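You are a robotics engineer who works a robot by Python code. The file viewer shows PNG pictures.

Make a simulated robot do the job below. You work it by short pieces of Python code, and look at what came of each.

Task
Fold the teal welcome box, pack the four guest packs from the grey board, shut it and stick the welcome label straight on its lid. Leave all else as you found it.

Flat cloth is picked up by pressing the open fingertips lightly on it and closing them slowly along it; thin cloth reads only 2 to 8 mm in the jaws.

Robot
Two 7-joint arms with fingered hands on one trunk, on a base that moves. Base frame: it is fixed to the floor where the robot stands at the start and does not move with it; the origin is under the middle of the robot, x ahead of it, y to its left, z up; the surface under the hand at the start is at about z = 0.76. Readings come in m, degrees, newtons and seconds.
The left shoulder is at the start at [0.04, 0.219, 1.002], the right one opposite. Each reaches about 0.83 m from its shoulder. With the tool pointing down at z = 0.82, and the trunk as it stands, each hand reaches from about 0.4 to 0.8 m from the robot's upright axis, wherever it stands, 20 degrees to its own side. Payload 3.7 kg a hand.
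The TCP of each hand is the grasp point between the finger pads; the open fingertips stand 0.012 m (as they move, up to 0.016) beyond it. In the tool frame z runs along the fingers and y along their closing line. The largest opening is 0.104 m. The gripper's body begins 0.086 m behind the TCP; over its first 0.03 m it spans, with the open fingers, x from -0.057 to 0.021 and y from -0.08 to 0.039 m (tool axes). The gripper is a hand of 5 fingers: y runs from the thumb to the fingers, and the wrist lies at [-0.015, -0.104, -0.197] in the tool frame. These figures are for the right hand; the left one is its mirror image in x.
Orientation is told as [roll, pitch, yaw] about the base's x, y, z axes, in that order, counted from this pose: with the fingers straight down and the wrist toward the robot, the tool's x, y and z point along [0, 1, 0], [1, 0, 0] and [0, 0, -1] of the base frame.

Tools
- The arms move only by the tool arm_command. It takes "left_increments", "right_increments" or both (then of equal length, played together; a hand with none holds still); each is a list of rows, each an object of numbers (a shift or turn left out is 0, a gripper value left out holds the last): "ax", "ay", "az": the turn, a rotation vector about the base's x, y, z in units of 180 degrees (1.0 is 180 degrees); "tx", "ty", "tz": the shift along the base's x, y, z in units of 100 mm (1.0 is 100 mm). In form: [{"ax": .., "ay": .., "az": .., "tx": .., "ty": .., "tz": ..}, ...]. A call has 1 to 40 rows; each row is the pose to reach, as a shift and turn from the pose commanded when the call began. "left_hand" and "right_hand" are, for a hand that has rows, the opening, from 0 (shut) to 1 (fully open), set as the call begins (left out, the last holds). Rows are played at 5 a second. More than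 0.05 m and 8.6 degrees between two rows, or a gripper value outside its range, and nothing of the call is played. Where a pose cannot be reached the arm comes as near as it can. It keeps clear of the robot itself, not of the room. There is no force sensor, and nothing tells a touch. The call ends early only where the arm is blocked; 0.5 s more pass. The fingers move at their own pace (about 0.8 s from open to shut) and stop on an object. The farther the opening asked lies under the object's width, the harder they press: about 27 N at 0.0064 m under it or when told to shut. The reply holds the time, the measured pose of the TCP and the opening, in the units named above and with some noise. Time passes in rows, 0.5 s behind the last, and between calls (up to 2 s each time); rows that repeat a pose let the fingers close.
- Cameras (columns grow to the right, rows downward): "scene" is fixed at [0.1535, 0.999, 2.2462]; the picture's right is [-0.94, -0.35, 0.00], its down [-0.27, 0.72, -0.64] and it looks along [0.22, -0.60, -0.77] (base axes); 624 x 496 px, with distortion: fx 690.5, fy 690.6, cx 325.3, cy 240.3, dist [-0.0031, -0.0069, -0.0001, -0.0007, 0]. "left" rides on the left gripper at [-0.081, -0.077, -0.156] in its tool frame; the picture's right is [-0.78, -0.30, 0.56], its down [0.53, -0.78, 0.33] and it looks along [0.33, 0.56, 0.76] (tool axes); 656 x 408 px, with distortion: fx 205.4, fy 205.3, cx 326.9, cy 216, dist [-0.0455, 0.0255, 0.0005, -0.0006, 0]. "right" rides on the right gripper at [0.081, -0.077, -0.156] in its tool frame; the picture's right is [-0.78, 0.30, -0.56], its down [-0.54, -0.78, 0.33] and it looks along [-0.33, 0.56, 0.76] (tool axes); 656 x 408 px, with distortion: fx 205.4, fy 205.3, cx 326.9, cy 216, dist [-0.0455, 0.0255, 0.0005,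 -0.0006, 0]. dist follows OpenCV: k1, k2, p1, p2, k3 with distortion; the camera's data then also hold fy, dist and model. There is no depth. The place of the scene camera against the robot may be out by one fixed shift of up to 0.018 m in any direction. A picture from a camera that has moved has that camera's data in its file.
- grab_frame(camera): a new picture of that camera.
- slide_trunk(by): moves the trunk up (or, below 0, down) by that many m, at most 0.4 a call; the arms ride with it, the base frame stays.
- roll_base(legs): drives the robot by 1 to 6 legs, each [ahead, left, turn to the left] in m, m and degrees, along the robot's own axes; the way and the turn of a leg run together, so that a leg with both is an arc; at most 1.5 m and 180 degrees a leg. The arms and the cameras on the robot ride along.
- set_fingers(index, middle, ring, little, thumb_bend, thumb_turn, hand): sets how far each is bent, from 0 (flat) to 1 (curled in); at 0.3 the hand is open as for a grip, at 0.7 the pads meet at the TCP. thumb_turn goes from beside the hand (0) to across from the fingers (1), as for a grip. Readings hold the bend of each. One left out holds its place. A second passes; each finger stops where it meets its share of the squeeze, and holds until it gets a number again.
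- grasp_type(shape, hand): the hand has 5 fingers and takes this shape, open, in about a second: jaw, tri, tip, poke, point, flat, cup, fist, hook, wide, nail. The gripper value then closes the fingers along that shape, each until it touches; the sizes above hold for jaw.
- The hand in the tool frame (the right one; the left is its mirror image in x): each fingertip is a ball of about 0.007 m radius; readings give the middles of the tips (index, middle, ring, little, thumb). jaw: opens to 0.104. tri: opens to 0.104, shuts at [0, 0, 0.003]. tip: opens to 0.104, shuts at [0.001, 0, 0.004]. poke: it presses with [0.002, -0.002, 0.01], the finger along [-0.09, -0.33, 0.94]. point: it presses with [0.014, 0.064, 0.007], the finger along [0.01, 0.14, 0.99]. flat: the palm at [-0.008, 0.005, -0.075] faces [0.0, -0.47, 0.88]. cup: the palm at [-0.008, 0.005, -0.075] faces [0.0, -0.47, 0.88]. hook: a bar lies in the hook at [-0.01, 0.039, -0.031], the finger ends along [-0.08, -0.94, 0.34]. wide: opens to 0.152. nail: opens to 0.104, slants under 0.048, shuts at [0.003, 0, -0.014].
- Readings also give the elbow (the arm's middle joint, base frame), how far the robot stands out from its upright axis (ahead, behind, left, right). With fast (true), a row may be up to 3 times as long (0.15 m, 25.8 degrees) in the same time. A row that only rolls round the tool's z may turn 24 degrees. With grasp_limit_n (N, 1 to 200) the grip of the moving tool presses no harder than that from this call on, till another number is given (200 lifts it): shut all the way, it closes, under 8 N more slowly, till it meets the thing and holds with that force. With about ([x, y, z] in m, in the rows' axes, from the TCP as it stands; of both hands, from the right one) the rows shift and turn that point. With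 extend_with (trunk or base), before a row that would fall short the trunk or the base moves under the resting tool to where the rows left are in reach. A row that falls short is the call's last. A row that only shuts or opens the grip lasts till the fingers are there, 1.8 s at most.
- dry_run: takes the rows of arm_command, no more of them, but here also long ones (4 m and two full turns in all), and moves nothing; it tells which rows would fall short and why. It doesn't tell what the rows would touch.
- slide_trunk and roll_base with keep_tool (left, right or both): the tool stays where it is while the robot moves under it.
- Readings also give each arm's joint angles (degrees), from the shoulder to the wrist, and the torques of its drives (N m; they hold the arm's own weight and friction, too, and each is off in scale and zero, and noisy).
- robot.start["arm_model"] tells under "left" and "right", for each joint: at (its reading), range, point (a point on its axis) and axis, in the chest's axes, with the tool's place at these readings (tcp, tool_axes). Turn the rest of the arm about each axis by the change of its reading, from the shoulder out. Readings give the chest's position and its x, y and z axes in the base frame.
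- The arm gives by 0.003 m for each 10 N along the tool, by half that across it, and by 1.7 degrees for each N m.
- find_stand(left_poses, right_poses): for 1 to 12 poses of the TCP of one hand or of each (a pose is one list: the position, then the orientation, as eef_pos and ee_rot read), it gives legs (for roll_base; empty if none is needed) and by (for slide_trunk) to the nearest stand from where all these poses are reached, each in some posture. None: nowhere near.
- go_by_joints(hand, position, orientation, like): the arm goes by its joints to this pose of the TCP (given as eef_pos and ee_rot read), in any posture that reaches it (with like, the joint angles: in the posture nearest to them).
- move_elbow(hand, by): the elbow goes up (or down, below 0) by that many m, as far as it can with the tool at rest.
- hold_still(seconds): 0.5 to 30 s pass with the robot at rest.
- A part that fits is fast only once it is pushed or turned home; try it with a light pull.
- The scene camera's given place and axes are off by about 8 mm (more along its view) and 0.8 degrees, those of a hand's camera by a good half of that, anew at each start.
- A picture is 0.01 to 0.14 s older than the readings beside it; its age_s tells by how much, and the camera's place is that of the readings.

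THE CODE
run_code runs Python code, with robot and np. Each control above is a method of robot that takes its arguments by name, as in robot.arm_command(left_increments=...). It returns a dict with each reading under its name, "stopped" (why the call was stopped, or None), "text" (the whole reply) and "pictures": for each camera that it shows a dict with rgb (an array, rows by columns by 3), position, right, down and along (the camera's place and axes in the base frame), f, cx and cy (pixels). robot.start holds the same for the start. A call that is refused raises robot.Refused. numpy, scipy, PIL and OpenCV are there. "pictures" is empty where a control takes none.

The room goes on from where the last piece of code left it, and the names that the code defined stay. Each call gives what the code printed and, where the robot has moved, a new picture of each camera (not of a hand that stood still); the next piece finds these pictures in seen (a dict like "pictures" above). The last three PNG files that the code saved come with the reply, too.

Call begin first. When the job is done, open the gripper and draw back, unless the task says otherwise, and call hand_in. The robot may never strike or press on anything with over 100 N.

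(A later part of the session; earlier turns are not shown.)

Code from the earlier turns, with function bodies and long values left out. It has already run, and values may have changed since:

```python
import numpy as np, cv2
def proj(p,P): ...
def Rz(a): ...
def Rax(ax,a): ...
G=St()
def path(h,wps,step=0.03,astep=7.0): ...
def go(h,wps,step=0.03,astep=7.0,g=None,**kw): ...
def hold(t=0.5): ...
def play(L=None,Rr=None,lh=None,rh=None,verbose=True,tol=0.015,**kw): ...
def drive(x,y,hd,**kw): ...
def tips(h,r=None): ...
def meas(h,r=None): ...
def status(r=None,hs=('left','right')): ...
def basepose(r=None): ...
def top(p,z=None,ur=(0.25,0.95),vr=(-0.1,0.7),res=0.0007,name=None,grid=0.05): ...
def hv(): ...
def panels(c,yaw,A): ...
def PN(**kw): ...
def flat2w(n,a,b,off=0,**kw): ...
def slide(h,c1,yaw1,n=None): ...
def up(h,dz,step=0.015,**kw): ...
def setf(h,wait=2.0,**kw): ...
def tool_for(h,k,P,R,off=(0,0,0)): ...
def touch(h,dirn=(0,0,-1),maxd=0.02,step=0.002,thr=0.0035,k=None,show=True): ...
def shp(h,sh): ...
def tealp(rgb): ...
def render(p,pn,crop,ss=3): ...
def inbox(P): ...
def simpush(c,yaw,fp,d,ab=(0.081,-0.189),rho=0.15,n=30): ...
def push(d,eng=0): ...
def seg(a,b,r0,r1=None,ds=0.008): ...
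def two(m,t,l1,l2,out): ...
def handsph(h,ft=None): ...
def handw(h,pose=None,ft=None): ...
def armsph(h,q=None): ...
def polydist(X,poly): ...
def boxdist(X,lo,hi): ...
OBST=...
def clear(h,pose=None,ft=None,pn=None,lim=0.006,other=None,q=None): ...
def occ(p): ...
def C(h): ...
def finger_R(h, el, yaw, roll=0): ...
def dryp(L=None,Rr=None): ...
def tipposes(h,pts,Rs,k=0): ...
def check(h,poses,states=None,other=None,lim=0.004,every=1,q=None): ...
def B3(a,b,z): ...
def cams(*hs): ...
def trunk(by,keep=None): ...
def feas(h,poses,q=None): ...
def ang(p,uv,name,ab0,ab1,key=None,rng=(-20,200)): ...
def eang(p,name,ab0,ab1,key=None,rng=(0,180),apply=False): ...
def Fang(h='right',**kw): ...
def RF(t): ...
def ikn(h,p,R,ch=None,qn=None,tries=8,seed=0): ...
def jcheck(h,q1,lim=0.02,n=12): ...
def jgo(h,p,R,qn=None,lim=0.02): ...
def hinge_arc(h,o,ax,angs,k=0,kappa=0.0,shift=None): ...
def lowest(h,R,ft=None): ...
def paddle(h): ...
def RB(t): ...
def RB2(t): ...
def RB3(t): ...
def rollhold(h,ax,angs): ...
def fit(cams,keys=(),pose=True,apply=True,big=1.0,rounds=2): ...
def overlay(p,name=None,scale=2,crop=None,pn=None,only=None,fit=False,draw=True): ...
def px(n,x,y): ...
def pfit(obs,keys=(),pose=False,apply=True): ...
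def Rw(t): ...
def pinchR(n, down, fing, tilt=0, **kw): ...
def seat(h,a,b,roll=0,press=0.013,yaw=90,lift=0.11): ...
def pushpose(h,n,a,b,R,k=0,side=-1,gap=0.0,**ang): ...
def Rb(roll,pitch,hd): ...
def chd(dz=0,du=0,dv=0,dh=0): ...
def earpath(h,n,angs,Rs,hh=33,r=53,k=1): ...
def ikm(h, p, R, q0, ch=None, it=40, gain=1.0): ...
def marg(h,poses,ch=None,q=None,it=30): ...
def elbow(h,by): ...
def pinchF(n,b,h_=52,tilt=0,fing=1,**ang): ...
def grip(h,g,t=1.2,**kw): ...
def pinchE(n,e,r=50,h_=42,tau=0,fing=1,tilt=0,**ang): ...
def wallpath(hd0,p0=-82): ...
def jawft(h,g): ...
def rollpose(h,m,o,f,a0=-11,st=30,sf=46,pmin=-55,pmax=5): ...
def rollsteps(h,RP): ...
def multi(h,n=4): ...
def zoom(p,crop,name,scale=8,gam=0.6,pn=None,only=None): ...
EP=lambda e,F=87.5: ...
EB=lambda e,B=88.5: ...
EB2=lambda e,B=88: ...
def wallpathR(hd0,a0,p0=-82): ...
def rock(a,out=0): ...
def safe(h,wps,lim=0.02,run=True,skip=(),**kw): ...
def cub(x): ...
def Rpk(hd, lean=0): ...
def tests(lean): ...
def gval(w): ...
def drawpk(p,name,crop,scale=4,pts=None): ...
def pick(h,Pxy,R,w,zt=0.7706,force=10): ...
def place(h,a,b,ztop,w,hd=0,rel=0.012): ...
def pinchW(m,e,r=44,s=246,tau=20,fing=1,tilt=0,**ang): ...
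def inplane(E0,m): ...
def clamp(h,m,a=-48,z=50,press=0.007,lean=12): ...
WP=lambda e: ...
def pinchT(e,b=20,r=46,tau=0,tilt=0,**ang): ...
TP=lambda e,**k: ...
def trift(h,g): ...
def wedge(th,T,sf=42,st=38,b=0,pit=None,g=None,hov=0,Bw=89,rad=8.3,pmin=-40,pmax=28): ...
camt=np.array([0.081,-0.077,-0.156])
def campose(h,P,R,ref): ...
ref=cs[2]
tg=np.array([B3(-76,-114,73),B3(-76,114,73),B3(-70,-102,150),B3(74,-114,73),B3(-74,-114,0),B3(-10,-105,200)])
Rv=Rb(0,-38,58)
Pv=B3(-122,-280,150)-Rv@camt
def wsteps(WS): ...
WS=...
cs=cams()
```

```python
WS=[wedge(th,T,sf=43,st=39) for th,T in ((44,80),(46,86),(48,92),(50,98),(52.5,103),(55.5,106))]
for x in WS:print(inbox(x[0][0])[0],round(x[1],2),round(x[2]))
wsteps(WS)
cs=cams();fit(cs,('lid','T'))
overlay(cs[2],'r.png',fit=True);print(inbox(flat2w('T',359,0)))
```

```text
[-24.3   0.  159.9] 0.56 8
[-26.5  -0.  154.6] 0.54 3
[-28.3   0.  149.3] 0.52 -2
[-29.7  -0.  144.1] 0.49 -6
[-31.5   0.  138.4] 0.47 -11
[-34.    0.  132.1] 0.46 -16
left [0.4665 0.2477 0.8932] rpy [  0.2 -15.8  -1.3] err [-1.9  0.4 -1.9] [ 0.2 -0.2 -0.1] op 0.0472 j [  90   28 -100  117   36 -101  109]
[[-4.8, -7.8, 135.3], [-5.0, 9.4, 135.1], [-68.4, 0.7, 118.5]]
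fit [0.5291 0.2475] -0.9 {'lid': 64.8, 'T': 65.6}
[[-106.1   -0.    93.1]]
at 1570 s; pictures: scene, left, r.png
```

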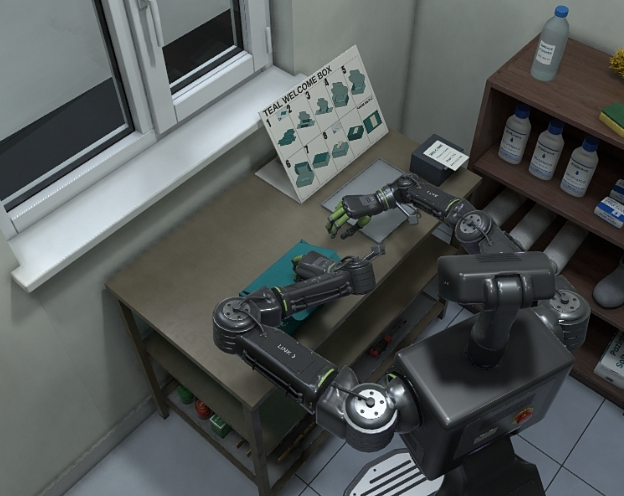

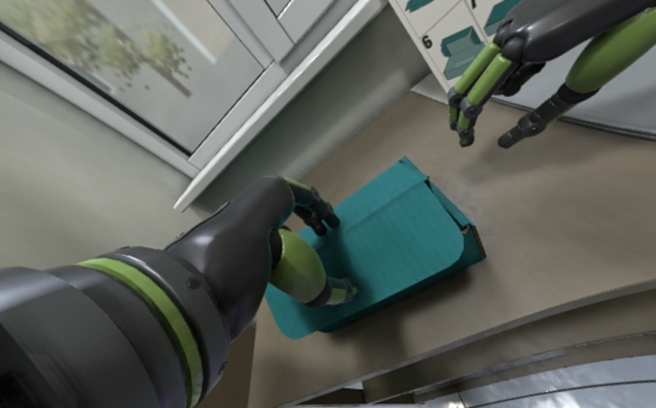

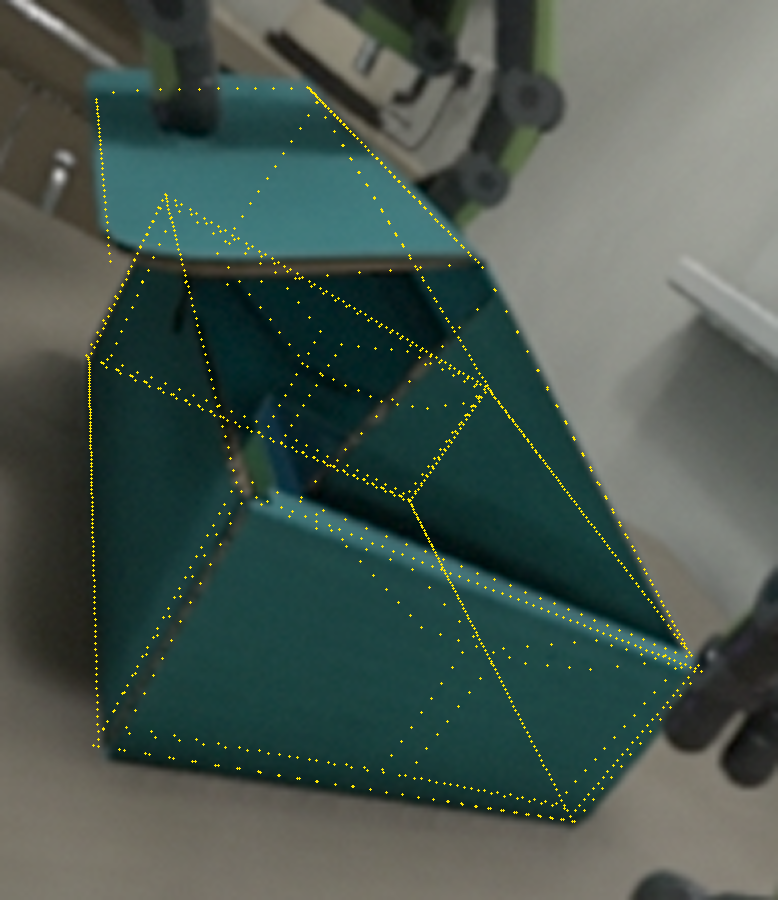

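```python
def chest_at(u,v,hd,z): return (np.array([u,v,z]),Rz(hd))
def backstop(b=-10,z=42,pit=-20,lean=10,g=0.6,gap=0.0,Bw=89):
    R=Rax(Rz(G.yaw)[:,1],lean)@Rb(0,pit,90);ft=trift('right',g);P=B3(100,b,z)
    pn=PN(B=Bw,lid=55)
    for it in range(20):
        Sg,N=handw('right',(P,R),ft);d=polydist(Sg[:,:3],pn['B'][0])-Sg[:,3]-0.0012-gap
        if d.min()<0.0002:break
        P=P-Rz(G.yaw)[:,0]*d.min()*0.9
    return (P,R),ft
for pit in (-10,-25):
  for lean in (5,15):
    BS,ft=backstop(pit=pit,lean=lean)
    print(pit,lean,inbox(BS[0])[0],inbox(ft@BS[1].T+BS[0])[[0,1,4]].tolist(),clear('right',BS,ft=ft,pn=PN(lid=50),lim=0.012))
BS,ft=backstop(pit=-15,lean=12)
PB=[wedge(th,T) for th,T in ((60,65),(54,75),(55,90),(56,105),(64,105),(69,105))]
for u,v,hd in ((0.04,0.24,10),(0.04,0.28,10),(0.02,0.26,20),(0.04,0.30,0),(0.0,0.26,30)):
  for zc in (1.108,1.02):
    ch=chest_at(u,v,hd,zc)
    a_=marg('right',[BS],ch=ch,q=[70,30,-80,60,90,-50,-70]);b_=marg('left',[x[0] for x in PB],ch=ch)
    print(u,v,hd,zc,a_[:2],np.round(a_[2][0]),b_[:2],np.round(b_[2][-1]))
```

```text
-10 5 [ 92.9 -10.   42. ] [[84.1, 28.3, 45.5], [101.1, 28.3, 44.0], [92.0, -48.1, 32.3]] {'B:thumbtip': 8, 'B:indextip': 1, 'B:thumb': 0, 'B:index': 1, 'lid:thumb': 0, 'lid:index': 2}
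-10 15 [ 91.6 -10.   42. ] [[83.6, 28.3, 46.9], [100.0, 28.3, 42.5], [89.1, -48.1, 32.6]] {'B:thumbtip': 5, 'B:indextip': 0, 'B:thumb': 4, 'B:index': 2, 'lid:thumb': 5, 'lid:index': 6}
-25 5 [ 94.7 -10.   42. ] [[86.9, 26.3, 55.3], [103.8, 26.3, 53.8], [93.0, -44.3, 22.8]] {'B:thumbtip': 9, 'B:indextip': 3, 'B:thumb': 0, 'B:index': 4, 'lid:thumb': 1, 'lid:index': 4}
-25 15 [ 91.6 -10.   42. ] [[86.1, 26.3, 56.4], [102.6, 26.3, 52.0], [86.6, -44.3, 23.4]] {'B:thumbtip': 3, 'B:indextip': 2, 'B:thumb': 0, 'B:index': 4, 'lid:indextip': 11, 'lid:thumb': 2, 'lid:index': 6}
0.04 0.24 10 1.108 (0.0, 43) [ 63.  25. -60.  49. 113. -72. -65.] (0.0, 18) [ 65.  12. -93. 119.  -1. -97.  88.]
0.04 0.24 10 1.02 (0.0, 40) [ 71.  29. -62.  57. 115. -75. -55.] (0.0, 21) [ 104.    7. -107.  123.   31.  -92.  114.]
0.04 0.28 10 1.108 (0.0, 40) [ 62.  30. -59.  50. 114. -75. -67.] (0.0, 16) [ 67.   4. -95. 113.   1. -99.  90.]
0.04 0.28 10 1.02 (0.0, 38) [ 71.  34. -61.  58. 117. -77. -58.] (0.0, 22) [ 105.   -1. -106.  117.   34.  -93.  115.]
0.02 0.26 20 1.108 (0.0, 43) [ 57.  41. -53.  57. 114. -72. -64.] (0.0, 18) [ 59.  -1. -87. 106.  -4. -88.  76.]
0.02 0.26 20 1.02 (0.0, 40) [ 66.  45. -56.  64. 117. -75. -55.] (0.0, 18) [ 93.  -3. -98. 110.  25. -88.  99.]
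0.04 0.3 0 1.108 (0.0, 22) [ 70.  10. -61.  24. 113. -83. -80.] (0.0, 12) [  87.    4. -111.  117.   19. -103.  116.]
0.04 0.3 0 1.02 (0.0, 31) [ 77.  17. -65.  38. 118. -84. -67.] (0.0, 20) [ 111.    2. -112.  121.   41.  -95.  125.]
0.0 0.26 30 1.108 (0.0, 43) [ 48.  54. -44.  62. 117. -72. -64.] (0.0, 5) [ 59. -10. -88.  95.  -2. -77.  73.]
0.0 0.26 30 1.02 (0.0, 40) [ 58.  59. -49.  68. 119. -75. -55.] (0.0, 5) [ 85. -12. -92.  99.  20. -81.  86.]
at 1570 s; pictures: none, as the robot has not moved
```

```python
go('left',[(None,None)],g=0.7,verbose=False);G.gl['left']=0.7
go('left',[(B3(-45,0,165),Rb(0,-5,0)),(B3(-25,0,205),Rb(0,5,0)),(B3(-20,0,255),Rb(0,5,0))],step=0.012)
hold(1.0)
G.A.update(lid=35,T=60)
cs=cams();fit(cs,('lid','T'))
overlay(cs[2],'r.png',fit=True)
print(inbox(meas('right')[0]))
```

```text
left [0.5098 0.2487 1.0182] rpy [ 0.   4.8 -1.1] err [0.7 0.9 0.2] [-0.  -0.2 -0.2] op 0.0744 j [102  29 -84  94  69 -98  82]
fit [0.5369 0.2461] -0.5 {'lid': 46.1, 'T': 53.8}
[[   4.1 -190.    75.2]]
at 1576 s; pictures: scene, left, r.png
```

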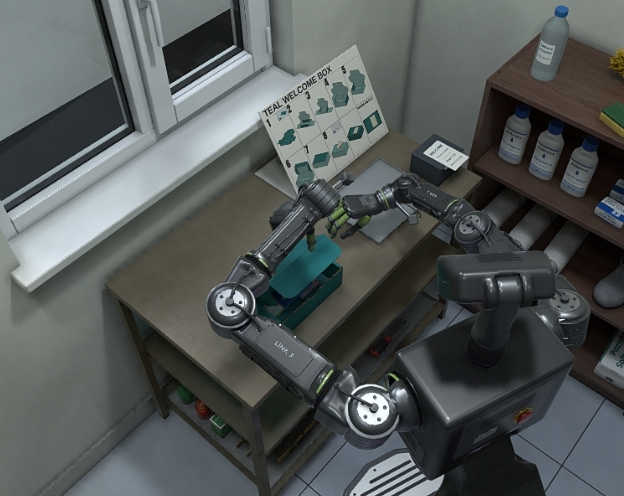

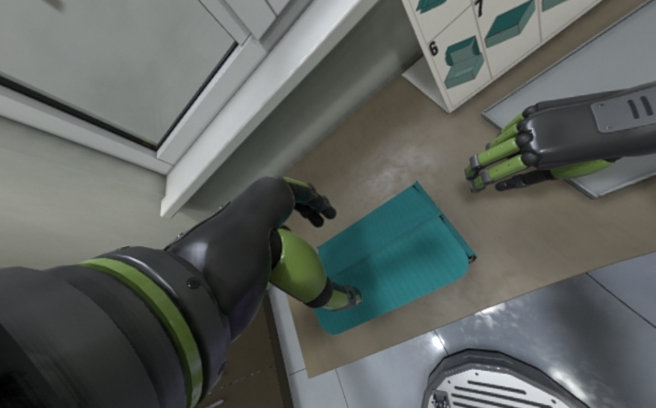

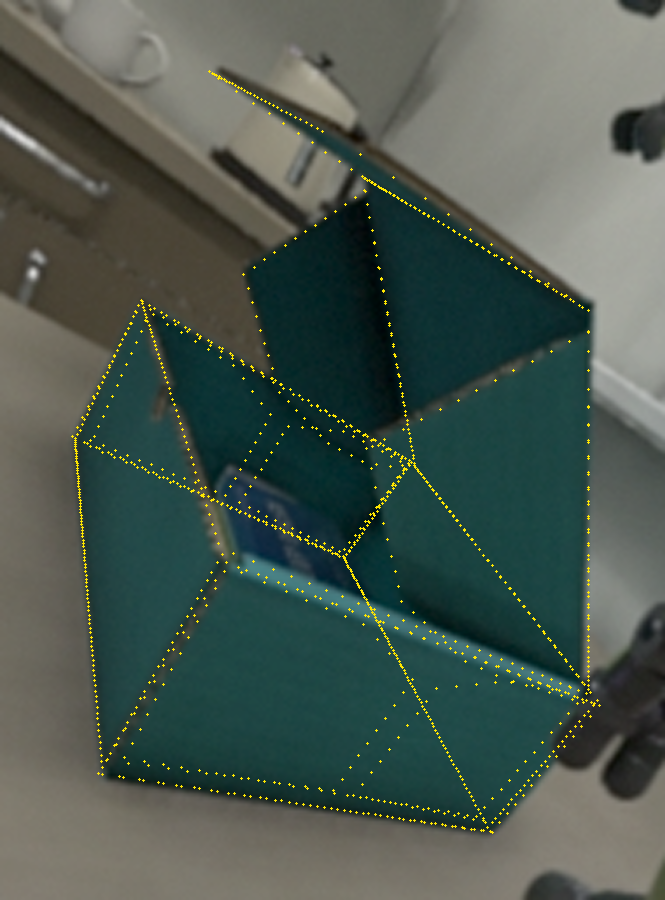

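```python
safe('right',[(B3(10,-215,110),Rb(0,-25,70))],lim=0.015)
drive(0.035,0.25,12,keep_tool='both');trunk(-0.04,'both');print(basepose(),chd()[0])
for h in('left','right'):print(h,G.last[h+'_elbow'] if h+'_elbow' in G.last else [k for k in G.last if 'elbow' in k])
cs=cams();fit(cs,('lid','T'))
overlay(cs[2],'r.png',fit=True)
```

```text
safe: 0.0221 {}
Traceback (most recent call last):
  File "code189", line 1, in <module>
    safe('right',[(B3(10,-215,110),Rb(0,-25,70))],lim=0.015)
    ~~~~^^^^^^^^^^^^^^^^^^^^^^^^^^^^^^^^^^^^^^^^^^^^^^^^^^^^
  File "code139", line 11, in safe
    assert w<0.002 and (not worst or min(worst.values())>1)
           ^^^^^^^^^^^^^^^^^^^^^^^^^^^^^^^^^^^^^^^^^^^^^^^^
AssertionError
at 1576 s; pictures: none, as the robot has not moved
```

```python
safe('right',[(B3(-15,-200,105),Rb(0,-32,58))],lim=0.015)
drive(0.035,0.25,12,keep_tool='both');trunk(-0.04,'both');print(basepose(),chd()[0])
print({k:G.last[k] for k in G.last if 'elbow' in k})
cs=cams();fit(cs,('lid','T'))
overlay(cs[2],'r.png',fit=True)
```

```text
right [0.5226 0.0448 0.8681] rpy [  0.1 -32.2  57.6] err [ 2.4 -1.4  0.1] [ 0.2 -0.   0.1] op 0.0266 j [  89   22 -124   45   15   57   74]
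None [] [0.1218, 0.2218, -8.1]
None [] [0.1218, 0.2194, 1.0652] [-0.304, 0.168]
left [0.51   0.2472 1.017 ] rpy [ 0.1  5.  -0.5] err [0. 0. 0.] [0. 0. 0.] op 0.0744 j [106   4 -79  88  75 -93  71]
right [0.5221 0.0452 0.8658] rpy [  0.1 -32.1  57.7] err [0. 0. 0.] [0. 0. 0.] op 0.0266 j [ 111   94 -126  115  -30   24  105]
[ 0.03990338  0.24987637 11.6       ] [0.04071241 0.24761684 1.0652    ]
{'left_elbow': [0.4938, 0.3942, 1.1572], 'right_elbow': [0.0826, -0.3138, 1.051]}
fit [0.5363 0.2477] -0.5 {'lid': 45.3, 'T': 52.5}
at 1587 s; pictures: scene, right, r.png
```

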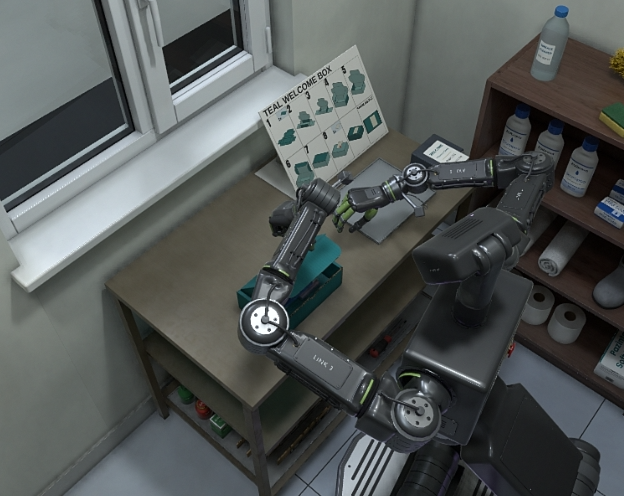

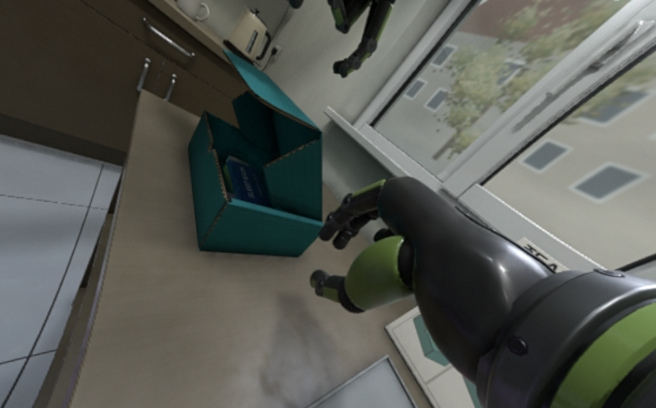

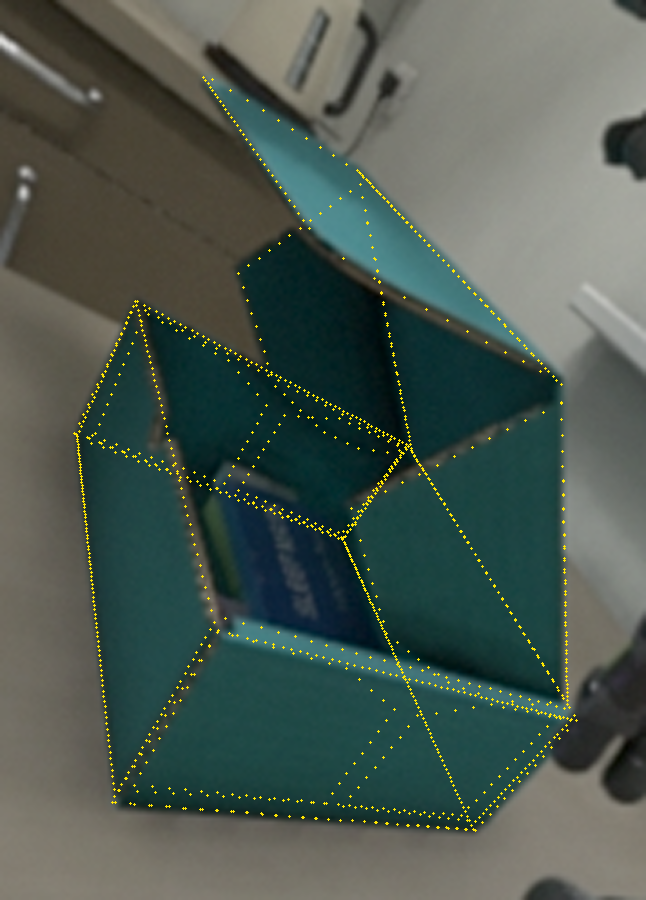

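```python
G.A['B']=88.5;G.A['lid']=46.3
BS,ft=backstop(b=-12,z=44,pit=-15,lean=17,g=0.6,gap=0.001,Bw=88)
print(inbox(BS[0])[0],inbox(ft@BS[1].T+BS[0])[[0,1,4]].tolist(),clear('right',BS,ft=ft,lim=0.012),list(OBST))
grip('right',0.6,t=0.6)
off=Rz(G.yaw)@[0.025,0,0]
wps=[(B3(90,-190,110),Rb(0,-22,78)),(BS[0]+off+[0,-0.06,0.04],BS[1]),(BS[0]+off,BS[1])]
print(marg('right',wps)[:2],dryp(Rr=path('right',wps)))
safe('right',wps,lim=0.02)
cs=cams();fit(cs,('lid','T'))
overlay(cs[2],'r.png',scale=2)
```

```text
[ 92.5 -12.   44. ] [[85.6, 25.9, 52.4], [101.9, 25.9, 47.4], [88.7, -49.1, 31.5]] {'B:thumbtip': 5, 'B:indextip': 2, 'B:thumb': 4, 'B:index': 4, 'lid:thumb': 4, 'lid:index': 6} ['table', 'card', 'disp', 'shelf', 'wall', 'cab']
DRY ['every row is in reach']
(0.0, 26) True
safe: 0.0003 {'card:wrist': -9, 'card:arm': -10}
Traceback (most recent call last):
  File "code191", line 8, in <module>
    safe('right',wps,lim=0.02)
    ~~~~^^^^^^^^^^^^^^^^^^^^^^
  File "code139", line 11, in safe
    assert w<0.002 and (not worst or min(worst.values())>1)
           ^^^^^^^^^^^^^^^^^^^^^^^^^^^^^^^^^^^^^^^^^^^^^^^^
AssertionError
at 1589 s; pictures: scene, right
```

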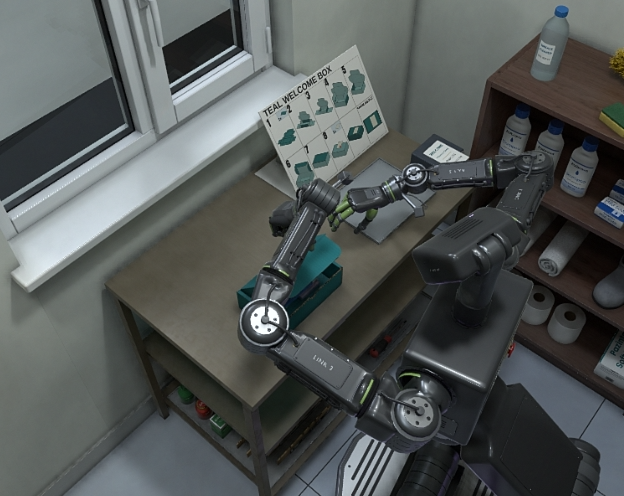

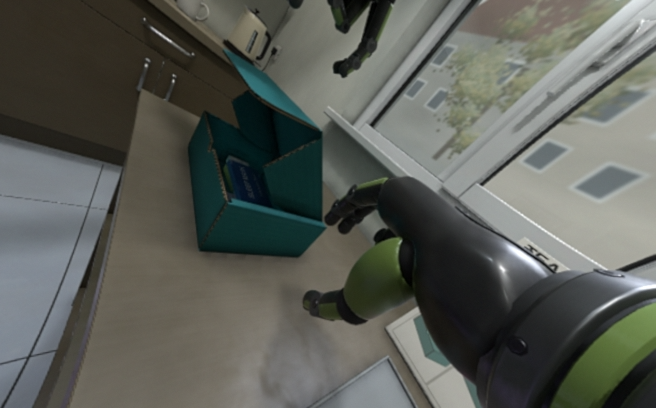

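```python
Ry_=lambda l:Rax(Rz(G.yaw)[:,1],l)
BS,ft=backstop(b=-8,z=44,pit=-12,lean=15,g=0.6,gap=0.001,Bw=88)
wps=[(B3(65,-185,125),Rb(0,-20,70)),(B3(108,-90,125),Rb(0,-12,82)),(B3(110,-20,80),Ry_(8)@Rb(0,-12,90)),(BS[0]+Rz(G.yaw)@[0.008,0,0],BS[1])]
safe('right',wps,lim=0.03,run=False)
safe('right',wps,lim=0.008)
cs=cams();fit(cs,('lid','T'))
overlay(cs[2],'r.png',scale=2);print(inbox(tips('right'))[[0,1,4]])
```

```text
safe: 0.0001 {'B:thumbtip': 14, 'lid:thumbtip': 24, 'B:indextip': 10, 'B:thumb': 13, 'lid:indextip': 14, 'lid:thumb': 13, 'B:index': 12, 'lid:index': 14, 'B:middletip': 27, 'B:middle': 29, 'table:thumbtip': 28}
right [0.6386 0.2406 0.8086] rpy [ 15.5 -12.   86.4] err [1.1 1.8 1.6] [0.4 0.2 0.1] op 0.0626 j [  89   26 -112   44  -20   68  106]
fit [0.5362 0.2454] -0.7 {'lid': 45.9, 'T': 54.2}
[[ 95.1  34.2  52. ]
 [112.4  34.5  47.5]
 [ 99.8 -40.9  34.3]]
at 1592 s; pictures: scene, right, r.png
```

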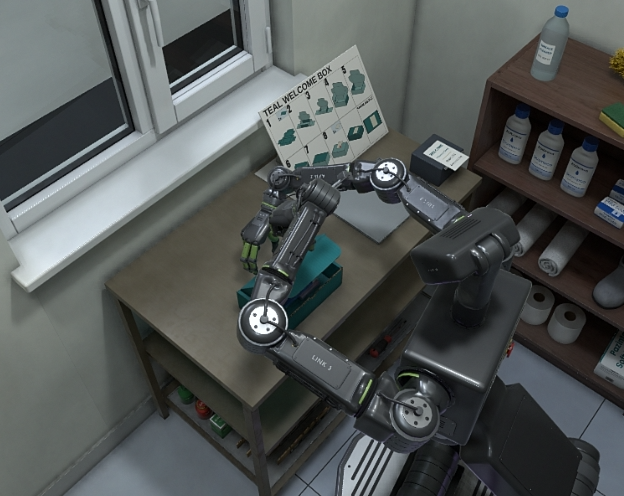

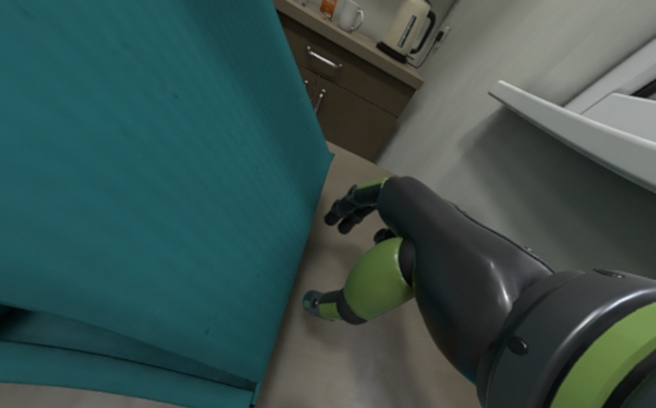

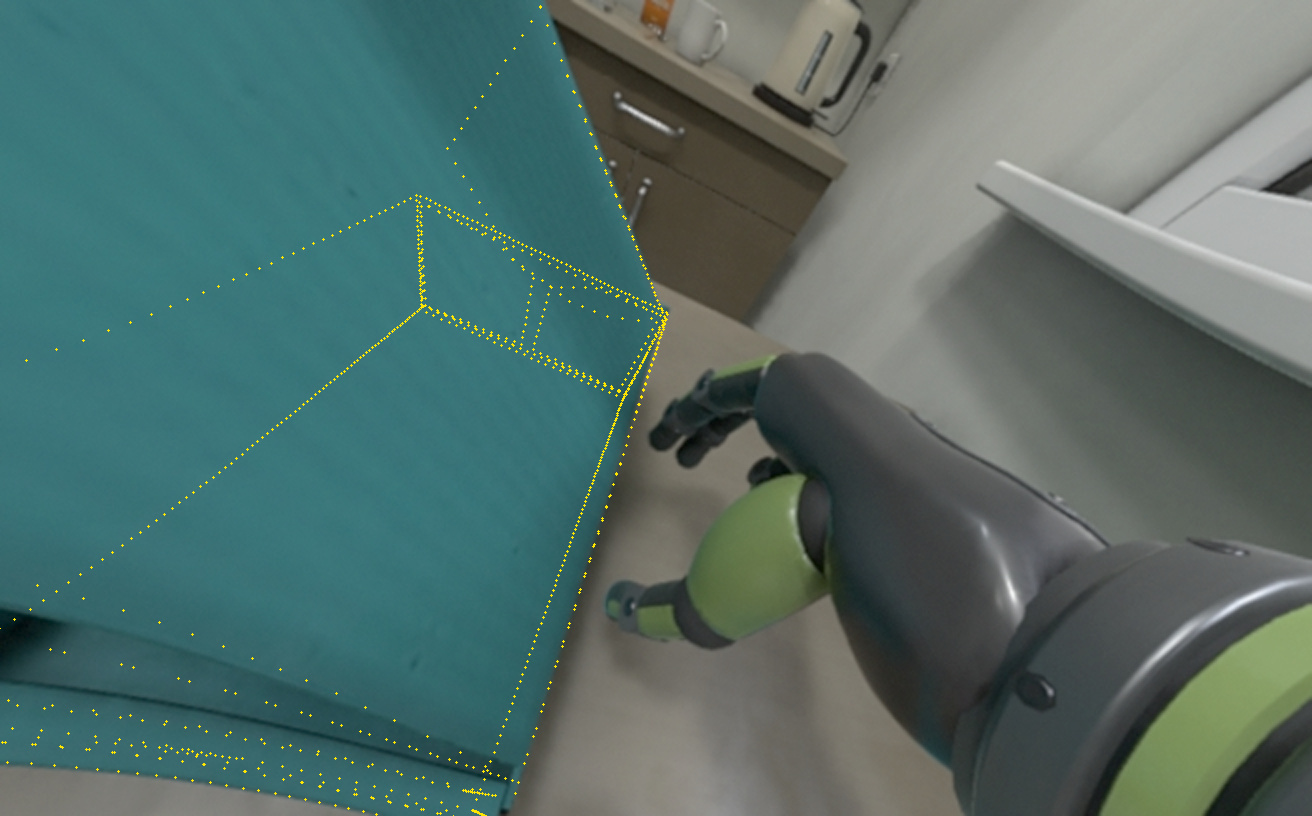

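```python
p_=G.cmd['right'];go('right',[(p_[0]+Rz(G.yaw)@[-0.0125,0,0],Rz(-3.2)@p_[1])],step=0.004)
print(inbox(tips('right'))[[0,1,4]])
W1=wedge(43,52,sf=42,st=42,hov=3,Bw=88)
print(W1[1],W1[2],inbox(W1[0][0]))
go('left',[(None,None)],g=W1[1],verbose=False);G.gl['left']=W1[1]
safe('left',[(W1[0][0]+[0,0,0.025],W1[0][1]),(W1[0][0],W1[0][1],0.008)],lim=0.008,skip=('lid','T'))
wsteps([wedge(th,T,sf=42,st=42,Bw=88) for th,T in ((46,57),(47,63),(48,69),(49,75),(50,81))])
cs=cams();fit(cs,('lid','T'))
overlay(cs[1],'l.png',fit=True);overlay(cs[2],'r.png',scale=1.5);print(inbox(tips('right'))[[0,1,4]])
```

```text
right [0.625  0.2406 0.8075] rpy [ 15.5 -11.7  83. ] err [0.  1.6 0.5] [ 0.1  0.2 -0.1] op 0.0626 j [  91   31 -114   56  -21   59  110]
[[ 83.8  34.4  50.7]
 [101.1  33.6  46.2]
 [ 84.  -41.   33.4]]
0.6647499345221163 22.83656771370612 [[-23.7   0.  172.5]]
left [0.5116 0.2478 0.9365] rpy [ 0.1 22.9 -0.4] err [-0.9  2.1  1. ] [0.1 0.1 0.2] op 0.068 j [ 97  -1 -81  74  81 -94  62]
left [0.5024 0.2497 0.9136] rpy [-0.1 -0.3 -0.8] err [-0.7  3.9  2.5] [-0.1  0.2 -0.1] op 0.0634 j [ 97   7 -88 101  60 -86  83]
[[4.5, -4.4, 147.0], [4.5, 13.1, 146.3], [-75.2, 4.1, 147.1]]
fit [0.5354 0.2464] -0.4 {'lid': 58.9, 'T': 56.7}
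[[ 84.5  32.8  50.8]
 [101.8  31.9  46.3]
 [ 83.9 -42.8  34.7]]
at 1601 s; pictures: scene, right, left, l.png, r.png
```

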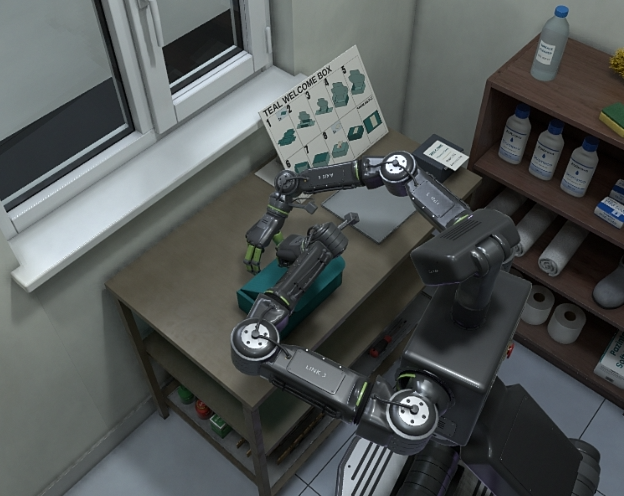

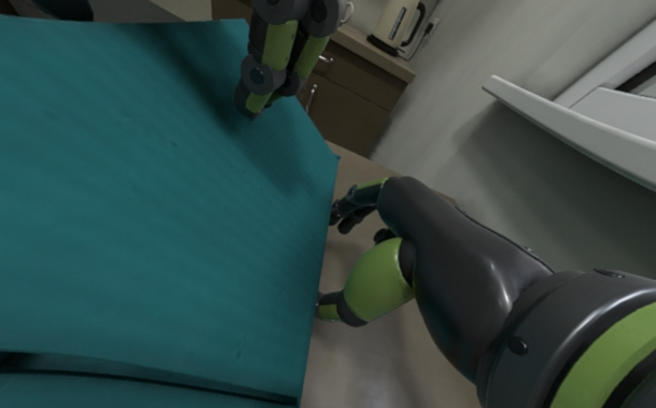

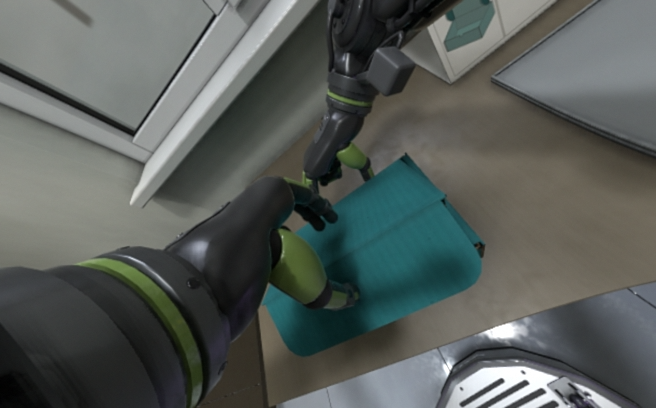

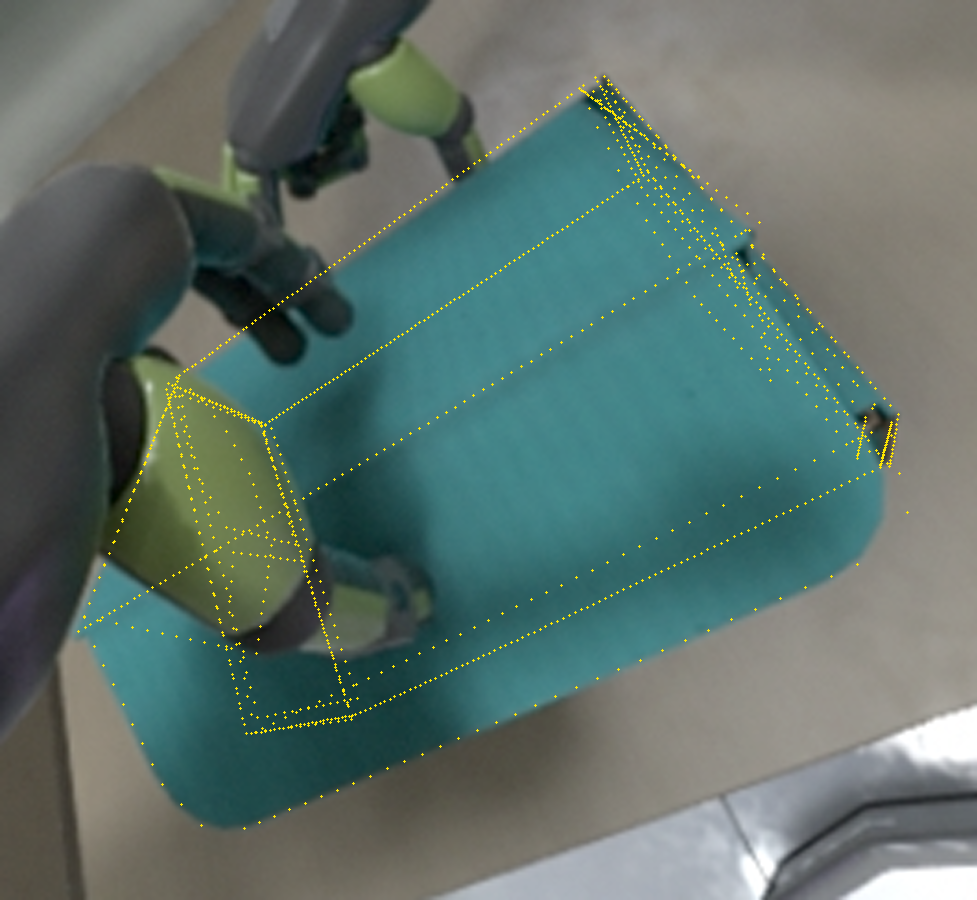

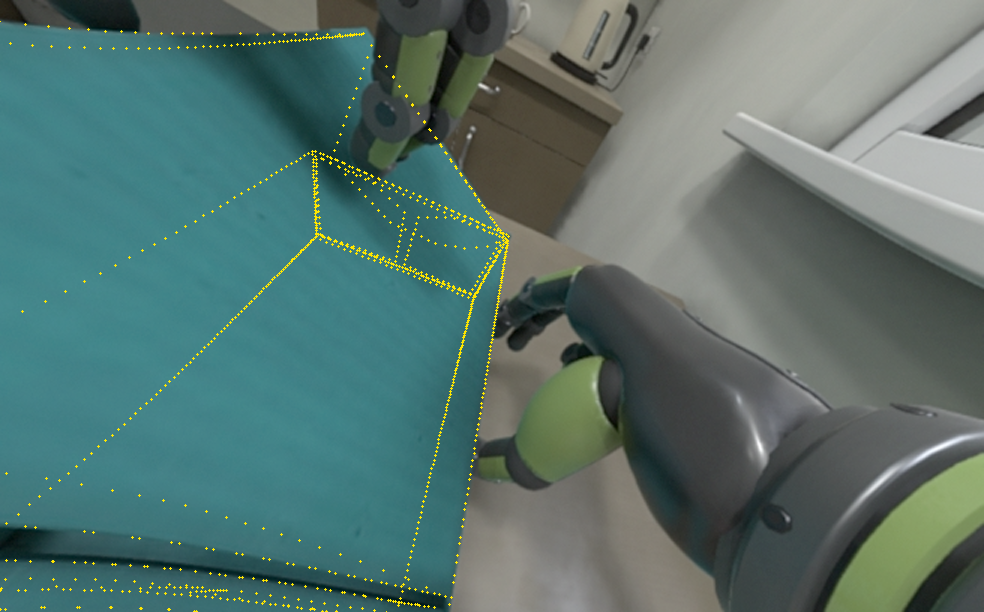

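```python
def thumbpose(th,T,st,g,hov=0,fh=1.0,b=0,Bw=88,rad=8.3,pmax=20):
    ang=dict(B=Bw,lid=th+90-Bw,T=T);pn=PN(**ang)
    Pt=flat2w('T',291.5+st,b,-rad-hov,**ang);ft=trift('left',g)
    for pit in np.arange(pmax,-60,-0.5):
        R=Rb(0,pit,0);P=Pt-R@ft[4];f=(ft[:2]@R.T+P)
        Fl=pn['lid'][1];o=-((f-Fl[1])@Fl[0][:,2]).max()*1000
        if o>=rad+fh and polydist(f,pn['T'][0]).min()*1000>=rad+fh:break
    return (P,R),g,pit,ang
p_=G.cmd['left'];go('left',[(p_[0]+[-0.005,0,0.04],p_[1])],step=0.012)
go('left',[(None,None)],g=0.58,verbose=False);G.gl['left']=0.58;hold(0.5)
G.A.update(lid=47,T=53);cs=cams();fit(cs,('lid','T'),pose=False)
overlay(cs[1],'l.png',fit=True)
for th,T,st in ((45,53,56),(46,65,55),(47,80,53),(48,95,51),(50,106,49),(58,106,46),(66,105,44)):
    x=thumbpose(th,T,st,0.58);print(th,T,inbox(x[0][0])[0],x[2],inbox(trift('left',0.58)@x[0][1].T+x[0][0])[[0,4]].tolist(),clear('left',x[0],ft=trift('left',0.58),pn=PN(**x[3]),lim=0.004))
print(np.round(np.array(G.last['left_fingertips'])*1000,1)[[0,1,4]],trift('left',0.58)[[0,1,4]])
```

```text
left [0.4971 0.2502 0.9521] rpy [-0.1 -0.4 -0.7] err [-1.   4.4  1. ] [-0.1  0.1 -0. ] op 0.0607 j [101   7 -85 101  65 -88  82]
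fit [0.5354 0.2464] -0.4 {'lid': 45.1, 'T': 53.8}
45 53 [-43.6   0.  175.4] 3.5 [[-6.7, -9.0, 169.1], [-81.9, 0.0, 174.7]] {'lid:middletip': 1, 'lid:indextip': 1, 'T:thumbtip': -1}
46 65 [-43.5  -0.  166.5] -4.5 [[-6.2, -9.0, 165.4], [-81.3, -0.0, 160.5]] {'lid:middletip': 1, 'lid:indextip': 1, 'T:thumbtip': -1}
47 80 [-39.2   0.  155.6] -11.0 [[-1.9, -9.0, 158.8], [-76.1, 0.0, 145.4]] {'lid:middletip': 1, 'lid:indextip': 1, 'T:thumbtip': -1}
48 95 [-31.3  -0.  144.6] -13.0 [[5.8, -9.0, 149.0], [-67.8, -0.0, 133.1]] {'lid:middletip': 1, 'lid:ring': 3, 'lid:indextip': 1, 'T:ring': 3, 'T:thumbtip': -1}
50 106 [-24.6   0.  134.5] -12.0 [[12.6, -9.0, 138.3], [-61.3, -0.0, 123.6]] {'lid:middletip': 1, 'lid:ring': 4, 'lid:indextip': 1, 'T:ring': 4, 'T:thumbtip': -1}
58 106 [-30.6   0.  120.9] -17.0 [[6.1, -9.0, 127.9], [-66.2, 0.0, 106.8]] {'lid:middletip': 1, 'lid:indextip': 1, 'T:thumbtip': -1}
66 105 [-36.1  -0.  106.5] -23.0 [[-0.3, -9.0, 117.4], [-70.1, -0.0, 88.9]] {'lid:middletip': 1, 'lid:indextip': 1, 'T:thumbtip': -1}
[[ -8.2  38.3   3.8]
 [  9.7  37.1   4.4]
 [ -0.3 -37.9   3.8]] [[-0.009    0.03716  0.004  ]
 [ 0.008    0.03716  0.004  ]
 [-0.      -0.03816  0.003  ]]
at 1604 s; pictures: scene, left, l.png
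```

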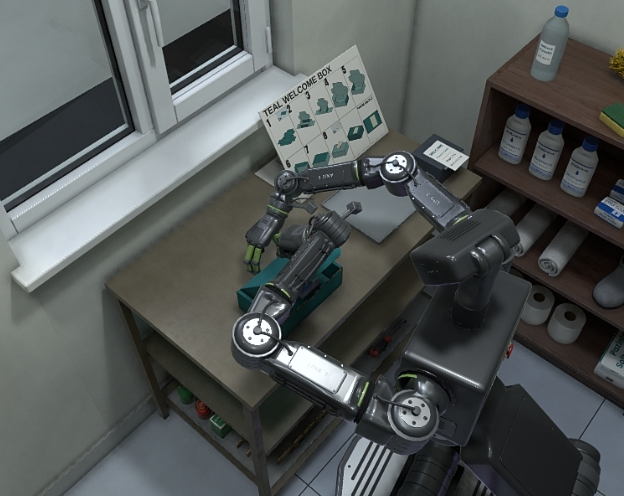

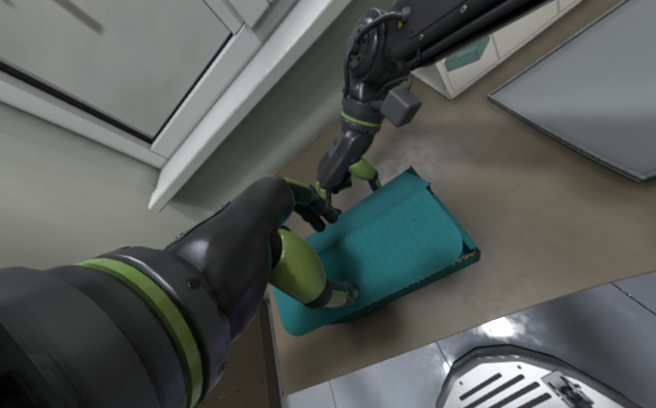

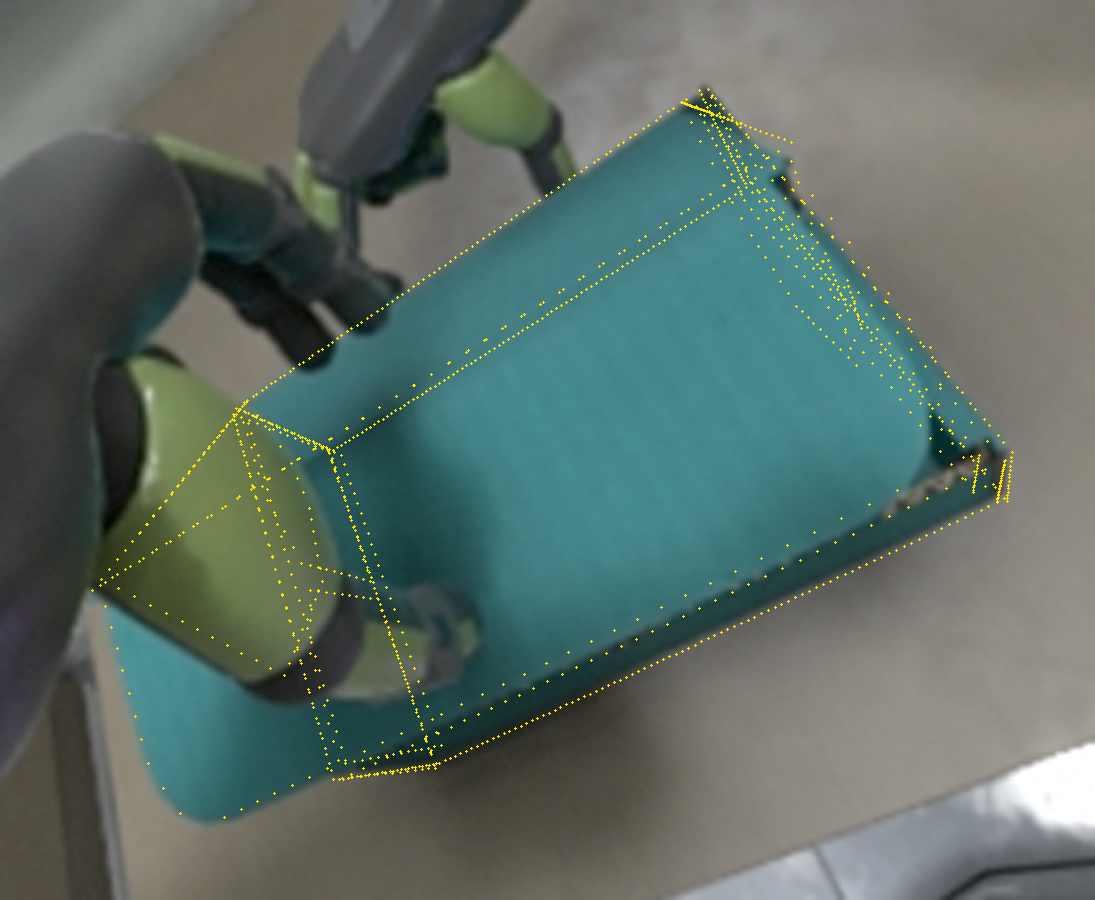

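```python
x0=thumbpose(44,53,57,0.58,hov=3)
go('left',[(x0[0][0]+[0,0,0.01],x0[0][1]),x0[0]],step=0.01);hold(0.5)
eL=meas('left')[0]-G.cmd['left'][0];print(eL)
XS=[thumbpose(th,T,st,0.58) for th,T,st in ((46,58,57),(47,72,55),(48,86,53),(49,99,51),(51,107,49))]
play(L=[(x[0][0]-eL*[1,0,0],x[0][1]) for x in XS])
cs=cams();print(inbox(tips('left'))[[0,1,4]].tolist())
G.A.update(lid=55,T=90);fit(cs,('lid','T'),pose=False,big=2)
overlay(cs[1],'l.png',fit=True);overlay(cs[2],'r.png',scale=1.5)
```

```text
left [0.4907 0.2507 0.9444] rpy [ 0.2  5.5 -0.3] err [-1.6  4.   1.8] [ 0.2 -0.   0. ] op 0.0608 j [100   6 -84  97  70 -90  79]
[-0.00155051  0.0039152   0.00206191]
left [0.5093 0.248  0.8975] rpy [ -0.2 -12.8  -0.5] err [-2.8  1.4  2.2] [-0.2  0.2 -0.2] op 0.0648 j [ 96   7 -95 109  44 -85  94]
[[12.0, -6.9, 139.3], [11.0, 11.0, 138.4], [-67.1, 1.1, 121.3]]
fit [0.5354 0.2464] -0.4 {'lid': 58.9, 'T': 100.9}
at 1607 s; pictures: scene, left, l.png, r.png
```

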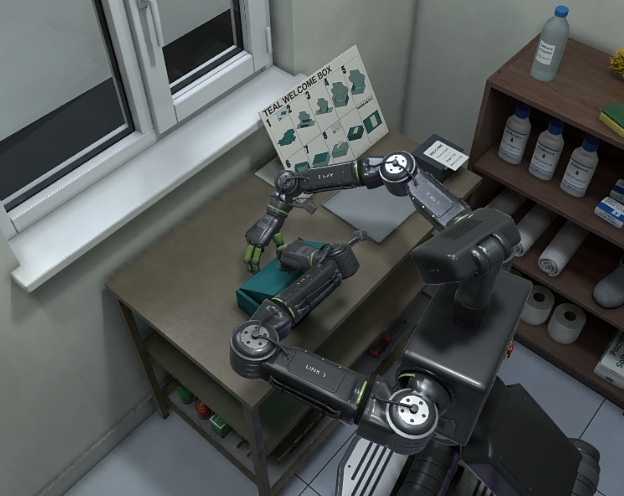

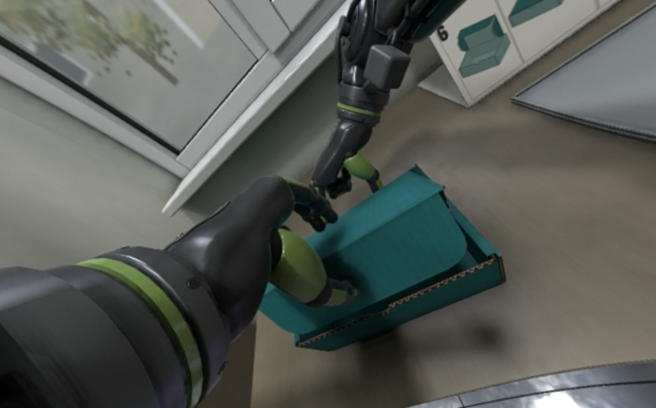

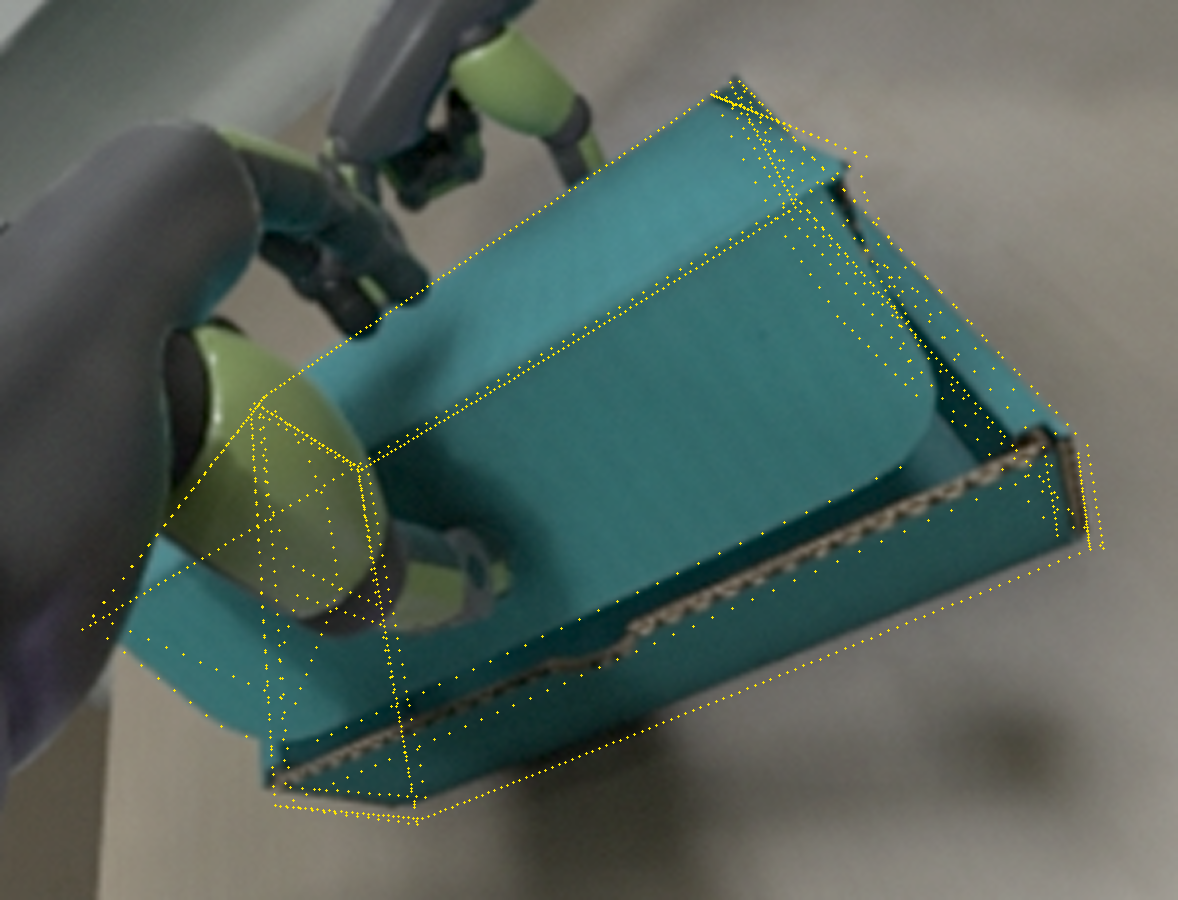

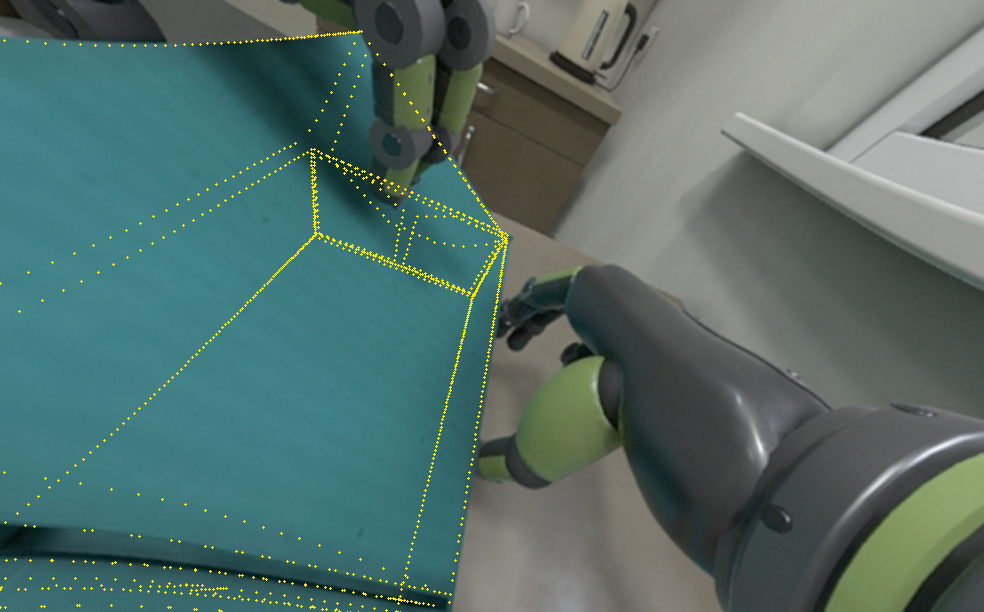

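```python
cs=cams();fit(cs,('lid','T'),pose=True)
print('tuck tip',inbox(flat2w('T',359,0)),'F top',inbox(flat2w('F',-147.5,30)))
overlay(cs[1],'l.png',fit=True);zoom(cs[0],(225,225,360,345),'s.png',scale=7,gam=0.7,pn=PN());print(inbox(tips('left'))[[0,1,4]].tolist(),inbox(tips('right'))[[0,1,4]].tolist())
```

```text
fit [0.5388 0.2458] -1.4 {'lid': 57.7, 'T': 97.0}
tuck tip [[-73.4  -0.   93.5]] F top [[-75.9  30.   72.5]]
[[8.8, -6.1, 139.3], [7.5, 11.8, 138.4], [-70.5, 0.5, 121.3]] [[83.2, 34.7, 52.6], [100.0, 34.1, 47.8], [85.1, -41.1, 34.6]]
at 1607 s; pictures: l.png, s.png
```

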